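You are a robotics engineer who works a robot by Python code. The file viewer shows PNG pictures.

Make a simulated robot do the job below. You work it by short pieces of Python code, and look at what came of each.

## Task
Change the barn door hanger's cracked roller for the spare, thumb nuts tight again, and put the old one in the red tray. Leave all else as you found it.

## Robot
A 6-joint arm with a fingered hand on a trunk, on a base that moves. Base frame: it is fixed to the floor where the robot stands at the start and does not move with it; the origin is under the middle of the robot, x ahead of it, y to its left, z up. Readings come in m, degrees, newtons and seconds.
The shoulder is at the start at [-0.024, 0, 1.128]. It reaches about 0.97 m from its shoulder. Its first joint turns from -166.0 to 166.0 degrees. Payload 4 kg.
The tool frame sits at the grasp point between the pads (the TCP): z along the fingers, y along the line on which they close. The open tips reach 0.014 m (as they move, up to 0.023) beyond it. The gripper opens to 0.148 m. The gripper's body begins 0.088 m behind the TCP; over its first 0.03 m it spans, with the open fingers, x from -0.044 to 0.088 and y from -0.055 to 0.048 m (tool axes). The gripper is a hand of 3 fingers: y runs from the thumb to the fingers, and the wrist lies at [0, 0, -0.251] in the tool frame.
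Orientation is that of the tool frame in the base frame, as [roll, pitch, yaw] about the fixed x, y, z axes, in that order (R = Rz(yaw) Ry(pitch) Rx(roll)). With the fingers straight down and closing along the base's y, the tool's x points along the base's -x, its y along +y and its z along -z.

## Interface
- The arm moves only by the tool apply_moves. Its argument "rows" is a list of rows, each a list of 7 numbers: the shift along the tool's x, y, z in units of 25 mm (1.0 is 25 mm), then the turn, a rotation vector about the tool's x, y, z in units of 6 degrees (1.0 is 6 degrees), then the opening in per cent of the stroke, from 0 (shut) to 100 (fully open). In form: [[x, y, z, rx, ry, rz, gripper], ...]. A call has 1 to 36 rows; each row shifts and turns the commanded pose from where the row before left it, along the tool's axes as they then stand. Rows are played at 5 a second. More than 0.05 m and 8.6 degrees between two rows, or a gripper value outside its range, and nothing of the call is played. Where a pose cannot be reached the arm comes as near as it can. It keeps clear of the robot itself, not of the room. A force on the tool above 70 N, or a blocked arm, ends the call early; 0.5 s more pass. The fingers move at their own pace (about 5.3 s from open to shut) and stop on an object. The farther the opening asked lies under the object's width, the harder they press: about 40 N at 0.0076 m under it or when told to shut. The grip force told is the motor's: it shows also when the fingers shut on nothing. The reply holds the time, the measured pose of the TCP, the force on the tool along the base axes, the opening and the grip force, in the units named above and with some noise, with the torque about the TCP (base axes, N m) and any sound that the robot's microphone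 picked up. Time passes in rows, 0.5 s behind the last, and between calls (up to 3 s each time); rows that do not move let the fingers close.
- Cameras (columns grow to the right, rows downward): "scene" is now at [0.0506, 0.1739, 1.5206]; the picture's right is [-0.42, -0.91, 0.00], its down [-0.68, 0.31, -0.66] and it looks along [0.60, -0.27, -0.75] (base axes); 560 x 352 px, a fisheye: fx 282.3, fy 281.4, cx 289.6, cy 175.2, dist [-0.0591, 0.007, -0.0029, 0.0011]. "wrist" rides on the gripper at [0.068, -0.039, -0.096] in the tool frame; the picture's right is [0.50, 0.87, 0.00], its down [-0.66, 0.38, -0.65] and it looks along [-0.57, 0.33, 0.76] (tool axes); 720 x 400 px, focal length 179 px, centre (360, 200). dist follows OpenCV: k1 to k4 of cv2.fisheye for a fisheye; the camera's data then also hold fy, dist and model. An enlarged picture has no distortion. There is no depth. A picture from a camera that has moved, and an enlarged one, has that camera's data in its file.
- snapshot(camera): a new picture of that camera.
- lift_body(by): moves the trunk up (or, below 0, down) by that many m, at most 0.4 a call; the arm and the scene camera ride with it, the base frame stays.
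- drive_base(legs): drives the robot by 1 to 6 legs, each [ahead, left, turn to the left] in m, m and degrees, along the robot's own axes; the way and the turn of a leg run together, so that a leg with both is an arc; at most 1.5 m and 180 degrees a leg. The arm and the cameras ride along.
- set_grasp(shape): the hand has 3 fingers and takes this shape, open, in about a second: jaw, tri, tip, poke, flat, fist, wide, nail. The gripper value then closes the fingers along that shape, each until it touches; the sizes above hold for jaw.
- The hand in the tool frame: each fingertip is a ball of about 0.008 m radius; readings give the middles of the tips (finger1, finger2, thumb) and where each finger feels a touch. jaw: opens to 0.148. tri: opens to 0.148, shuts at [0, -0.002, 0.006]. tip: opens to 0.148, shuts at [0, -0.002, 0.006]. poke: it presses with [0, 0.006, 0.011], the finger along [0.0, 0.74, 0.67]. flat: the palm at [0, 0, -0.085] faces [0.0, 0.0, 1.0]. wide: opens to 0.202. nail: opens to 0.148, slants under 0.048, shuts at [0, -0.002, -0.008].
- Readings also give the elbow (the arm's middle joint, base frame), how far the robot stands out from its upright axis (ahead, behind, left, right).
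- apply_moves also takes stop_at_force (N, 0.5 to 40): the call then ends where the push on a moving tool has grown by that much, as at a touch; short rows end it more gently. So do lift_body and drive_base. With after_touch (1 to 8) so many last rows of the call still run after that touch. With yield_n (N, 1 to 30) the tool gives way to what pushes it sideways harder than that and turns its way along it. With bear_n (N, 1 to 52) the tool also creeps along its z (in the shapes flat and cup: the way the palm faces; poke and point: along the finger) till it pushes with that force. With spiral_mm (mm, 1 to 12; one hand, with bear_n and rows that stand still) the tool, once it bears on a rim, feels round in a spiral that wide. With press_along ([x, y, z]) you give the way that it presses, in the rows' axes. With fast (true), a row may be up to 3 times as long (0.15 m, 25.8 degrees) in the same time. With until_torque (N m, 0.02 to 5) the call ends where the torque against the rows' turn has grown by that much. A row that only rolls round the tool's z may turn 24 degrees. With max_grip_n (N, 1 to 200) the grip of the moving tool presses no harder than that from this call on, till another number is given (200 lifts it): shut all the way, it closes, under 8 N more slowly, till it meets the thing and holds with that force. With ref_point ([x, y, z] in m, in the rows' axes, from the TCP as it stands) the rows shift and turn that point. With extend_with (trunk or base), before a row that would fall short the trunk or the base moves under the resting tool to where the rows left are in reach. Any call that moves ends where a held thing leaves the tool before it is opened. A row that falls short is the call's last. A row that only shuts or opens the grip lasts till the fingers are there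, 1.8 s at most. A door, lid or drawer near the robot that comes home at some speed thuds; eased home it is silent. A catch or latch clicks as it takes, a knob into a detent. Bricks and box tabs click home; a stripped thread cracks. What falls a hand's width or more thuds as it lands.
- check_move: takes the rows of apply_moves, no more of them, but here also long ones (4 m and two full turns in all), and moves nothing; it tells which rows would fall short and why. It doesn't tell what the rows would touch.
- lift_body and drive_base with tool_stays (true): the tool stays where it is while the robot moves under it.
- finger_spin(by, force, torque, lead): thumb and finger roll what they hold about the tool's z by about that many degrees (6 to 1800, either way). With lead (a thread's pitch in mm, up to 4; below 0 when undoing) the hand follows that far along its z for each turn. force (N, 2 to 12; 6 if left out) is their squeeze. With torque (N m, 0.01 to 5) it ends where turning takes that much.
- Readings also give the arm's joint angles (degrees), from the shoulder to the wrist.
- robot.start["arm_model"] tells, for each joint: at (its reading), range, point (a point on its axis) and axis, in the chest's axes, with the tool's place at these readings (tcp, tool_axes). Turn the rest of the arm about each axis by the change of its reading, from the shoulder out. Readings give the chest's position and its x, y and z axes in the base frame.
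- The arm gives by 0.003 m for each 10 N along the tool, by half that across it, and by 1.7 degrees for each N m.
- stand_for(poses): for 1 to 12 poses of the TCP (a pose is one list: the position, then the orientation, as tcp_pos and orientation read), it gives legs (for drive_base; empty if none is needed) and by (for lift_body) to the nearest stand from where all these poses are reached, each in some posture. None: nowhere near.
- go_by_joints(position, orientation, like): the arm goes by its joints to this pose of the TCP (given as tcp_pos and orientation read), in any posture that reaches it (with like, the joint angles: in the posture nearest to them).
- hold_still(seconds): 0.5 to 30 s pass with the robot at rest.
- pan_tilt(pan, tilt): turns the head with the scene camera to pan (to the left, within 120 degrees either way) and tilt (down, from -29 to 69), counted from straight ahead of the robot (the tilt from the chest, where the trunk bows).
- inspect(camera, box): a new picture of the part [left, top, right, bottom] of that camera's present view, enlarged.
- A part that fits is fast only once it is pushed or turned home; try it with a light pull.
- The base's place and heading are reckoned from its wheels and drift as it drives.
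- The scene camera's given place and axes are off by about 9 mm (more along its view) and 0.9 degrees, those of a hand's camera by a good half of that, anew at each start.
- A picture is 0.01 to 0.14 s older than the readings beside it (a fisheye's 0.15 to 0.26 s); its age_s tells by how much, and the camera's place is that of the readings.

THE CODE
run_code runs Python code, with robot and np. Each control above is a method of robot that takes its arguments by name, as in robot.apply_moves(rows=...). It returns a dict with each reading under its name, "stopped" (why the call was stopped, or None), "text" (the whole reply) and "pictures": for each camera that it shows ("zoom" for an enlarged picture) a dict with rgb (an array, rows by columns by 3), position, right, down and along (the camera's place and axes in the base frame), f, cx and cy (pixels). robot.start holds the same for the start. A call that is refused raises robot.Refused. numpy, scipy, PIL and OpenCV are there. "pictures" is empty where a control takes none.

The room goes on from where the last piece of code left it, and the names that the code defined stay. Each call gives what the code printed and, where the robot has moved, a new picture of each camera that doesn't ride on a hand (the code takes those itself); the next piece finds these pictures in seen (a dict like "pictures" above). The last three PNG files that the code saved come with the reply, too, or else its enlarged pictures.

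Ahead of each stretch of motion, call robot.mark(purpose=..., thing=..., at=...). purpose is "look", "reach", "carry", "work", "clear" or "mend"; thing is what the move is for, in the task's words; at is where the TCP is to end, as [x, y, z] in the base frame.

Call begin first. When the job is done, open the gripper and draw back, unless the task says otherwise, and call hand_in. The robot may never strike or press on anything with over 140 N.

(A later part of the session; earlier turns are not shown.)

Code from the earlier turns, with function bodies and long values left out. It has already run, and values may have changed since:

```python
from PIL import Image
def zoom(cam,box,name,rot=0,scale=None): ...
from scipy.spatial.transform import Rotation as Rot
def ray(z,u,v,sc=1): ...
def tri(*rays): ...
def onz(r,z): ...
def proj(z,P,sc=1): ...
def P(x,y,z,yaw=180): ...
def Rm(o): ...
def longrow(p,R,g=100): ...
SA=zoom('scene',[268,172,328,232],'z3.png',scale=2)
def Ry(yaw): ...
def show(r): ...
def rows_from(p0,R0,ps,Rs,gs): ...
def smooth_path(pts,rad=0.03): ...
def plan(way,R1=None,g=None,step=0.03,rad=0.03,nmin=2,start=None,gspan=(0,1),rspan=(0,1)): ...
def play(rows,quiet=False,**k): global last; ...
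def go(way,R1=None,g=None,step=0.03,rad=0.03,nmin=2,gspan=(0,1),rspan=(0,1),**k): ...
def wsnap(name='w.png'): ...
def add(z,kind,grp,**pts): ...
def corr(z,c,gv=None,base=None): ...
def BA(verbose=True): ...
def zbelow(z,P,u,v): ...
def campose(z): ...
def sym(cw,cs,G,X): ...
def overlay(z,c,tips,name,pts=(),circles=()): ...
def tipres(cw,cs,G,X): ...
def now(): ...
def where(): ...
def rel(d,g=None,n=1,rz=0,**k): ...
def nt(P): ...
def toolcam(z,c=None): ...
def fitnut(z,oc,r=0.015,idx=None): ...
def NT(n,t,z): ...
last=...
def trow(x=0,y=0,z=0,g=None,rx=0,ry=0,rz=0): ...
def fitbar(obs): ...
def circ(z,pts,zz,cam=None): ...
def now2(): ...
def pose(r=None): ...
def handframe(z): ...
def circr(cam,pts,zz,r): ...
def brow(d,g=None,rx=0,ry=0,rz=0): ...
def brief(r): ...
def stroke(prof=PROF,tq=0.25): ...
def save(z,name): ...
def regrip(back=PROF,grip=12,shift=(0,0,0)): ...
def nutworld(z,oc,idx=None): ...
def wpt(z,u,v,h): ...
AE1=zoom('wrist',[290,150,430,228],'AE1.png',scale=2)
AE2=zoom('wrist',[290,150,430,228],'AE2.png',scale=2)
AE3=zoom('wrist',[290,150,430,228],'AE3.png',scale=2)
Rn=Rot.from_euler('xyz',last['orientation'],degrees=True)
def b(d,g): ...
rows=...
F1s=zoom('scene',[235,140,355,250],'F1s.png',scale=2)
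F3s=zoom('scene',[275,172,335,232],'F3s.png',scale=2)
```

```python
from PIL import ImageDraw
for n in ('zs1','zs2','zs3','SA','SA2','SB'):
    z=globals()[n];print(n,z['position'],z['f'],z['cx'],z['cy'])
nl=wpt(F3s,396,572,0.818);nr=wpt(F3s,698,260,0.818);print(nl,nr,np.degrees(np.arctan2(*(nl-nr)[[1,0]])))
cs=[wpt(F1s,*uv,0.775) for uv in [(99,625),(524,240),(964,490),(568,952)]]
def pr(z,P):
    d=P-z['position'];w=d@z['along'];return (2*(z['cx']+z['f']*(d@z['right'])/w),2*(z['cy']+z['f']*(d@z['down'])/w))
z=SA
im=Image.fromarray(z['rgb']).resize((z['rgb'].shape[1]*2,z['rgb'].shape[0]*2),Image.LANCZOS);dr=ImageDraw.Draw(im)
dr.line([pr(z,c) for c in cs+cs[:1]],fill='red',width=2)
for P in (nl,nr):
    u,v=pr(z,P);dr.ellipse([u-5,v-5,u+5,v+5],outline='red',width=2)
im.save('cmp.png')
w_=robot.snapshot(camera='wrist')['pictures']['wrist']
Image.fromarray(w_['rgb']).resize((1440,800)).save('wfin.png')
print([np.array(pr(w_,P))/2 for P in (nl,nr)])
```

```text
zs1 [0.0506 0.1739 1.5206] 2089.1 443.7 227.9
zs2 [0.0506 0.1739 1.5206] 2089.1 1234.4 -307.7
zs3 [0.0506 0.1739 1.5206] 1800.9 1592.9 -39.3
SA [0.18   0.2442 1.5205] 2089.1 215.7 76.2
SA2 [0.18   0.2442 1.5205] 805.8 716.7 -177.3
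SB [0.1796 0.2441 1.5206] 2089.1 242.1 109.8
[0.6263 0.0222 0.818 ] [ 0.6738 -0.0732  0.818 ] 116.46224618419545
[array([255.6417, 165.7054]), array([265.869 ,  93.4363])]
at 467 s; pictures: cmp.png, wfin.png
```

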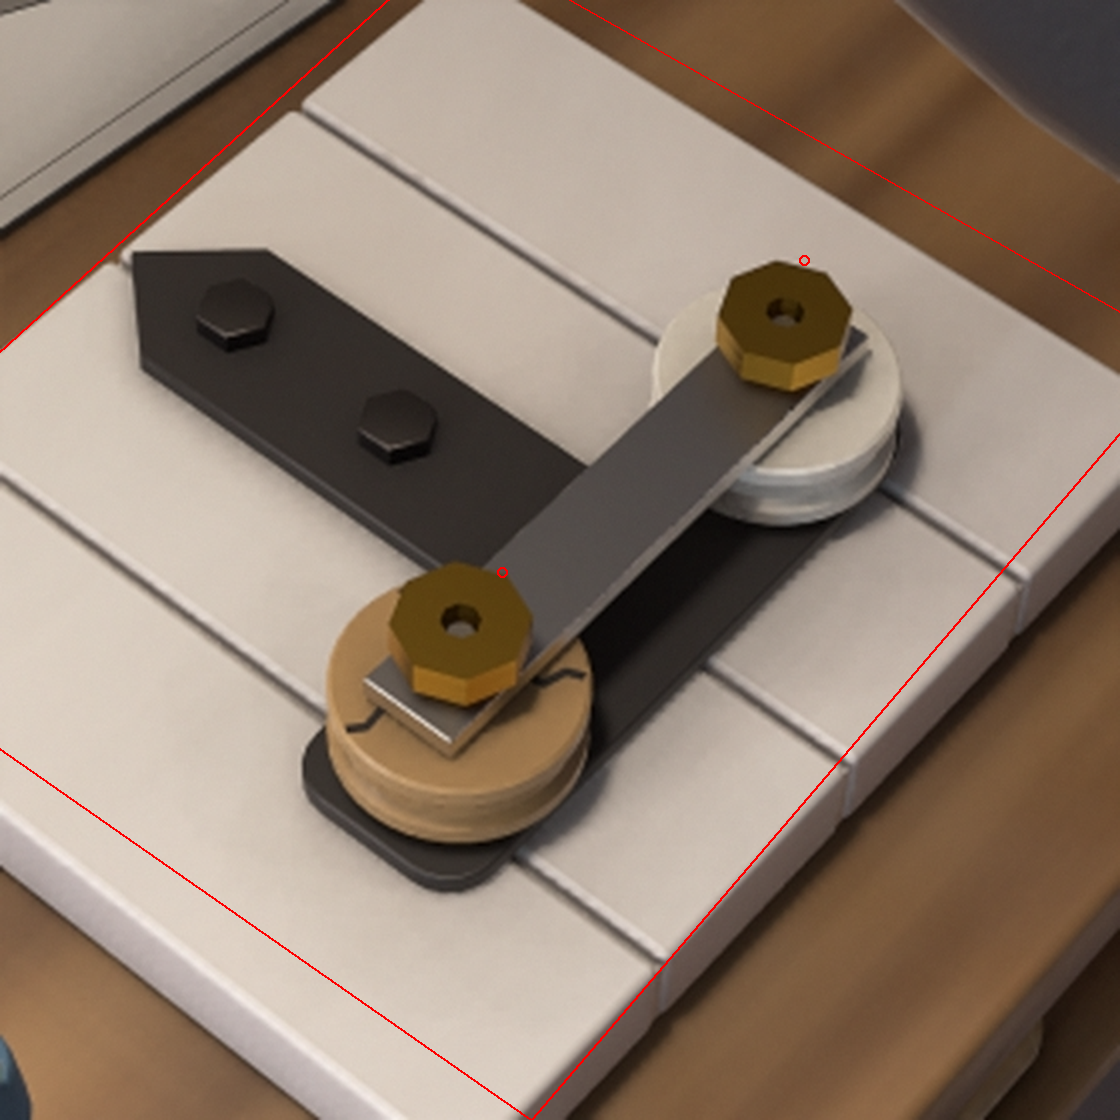

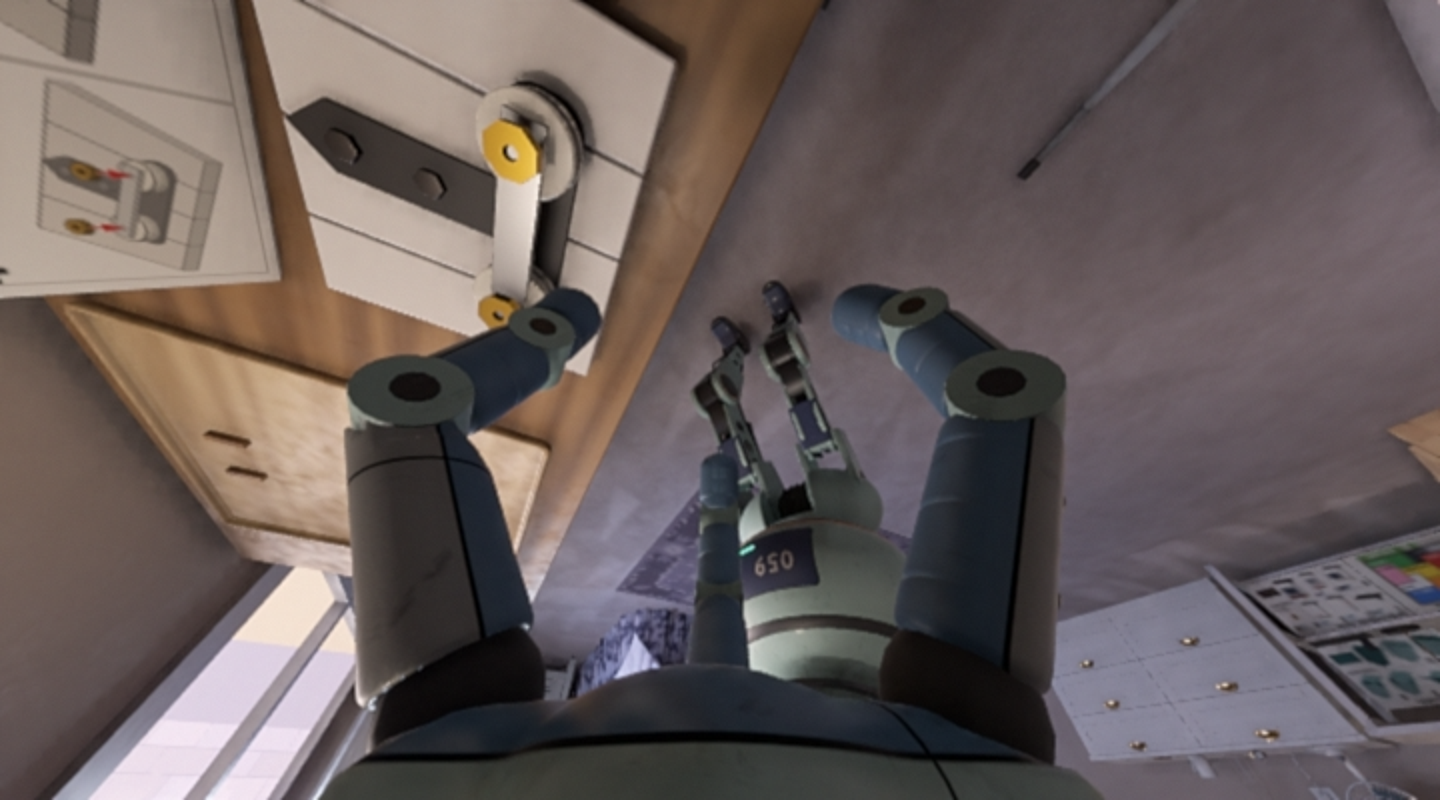

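Request:
hand_in()

```text
Handed in.
```

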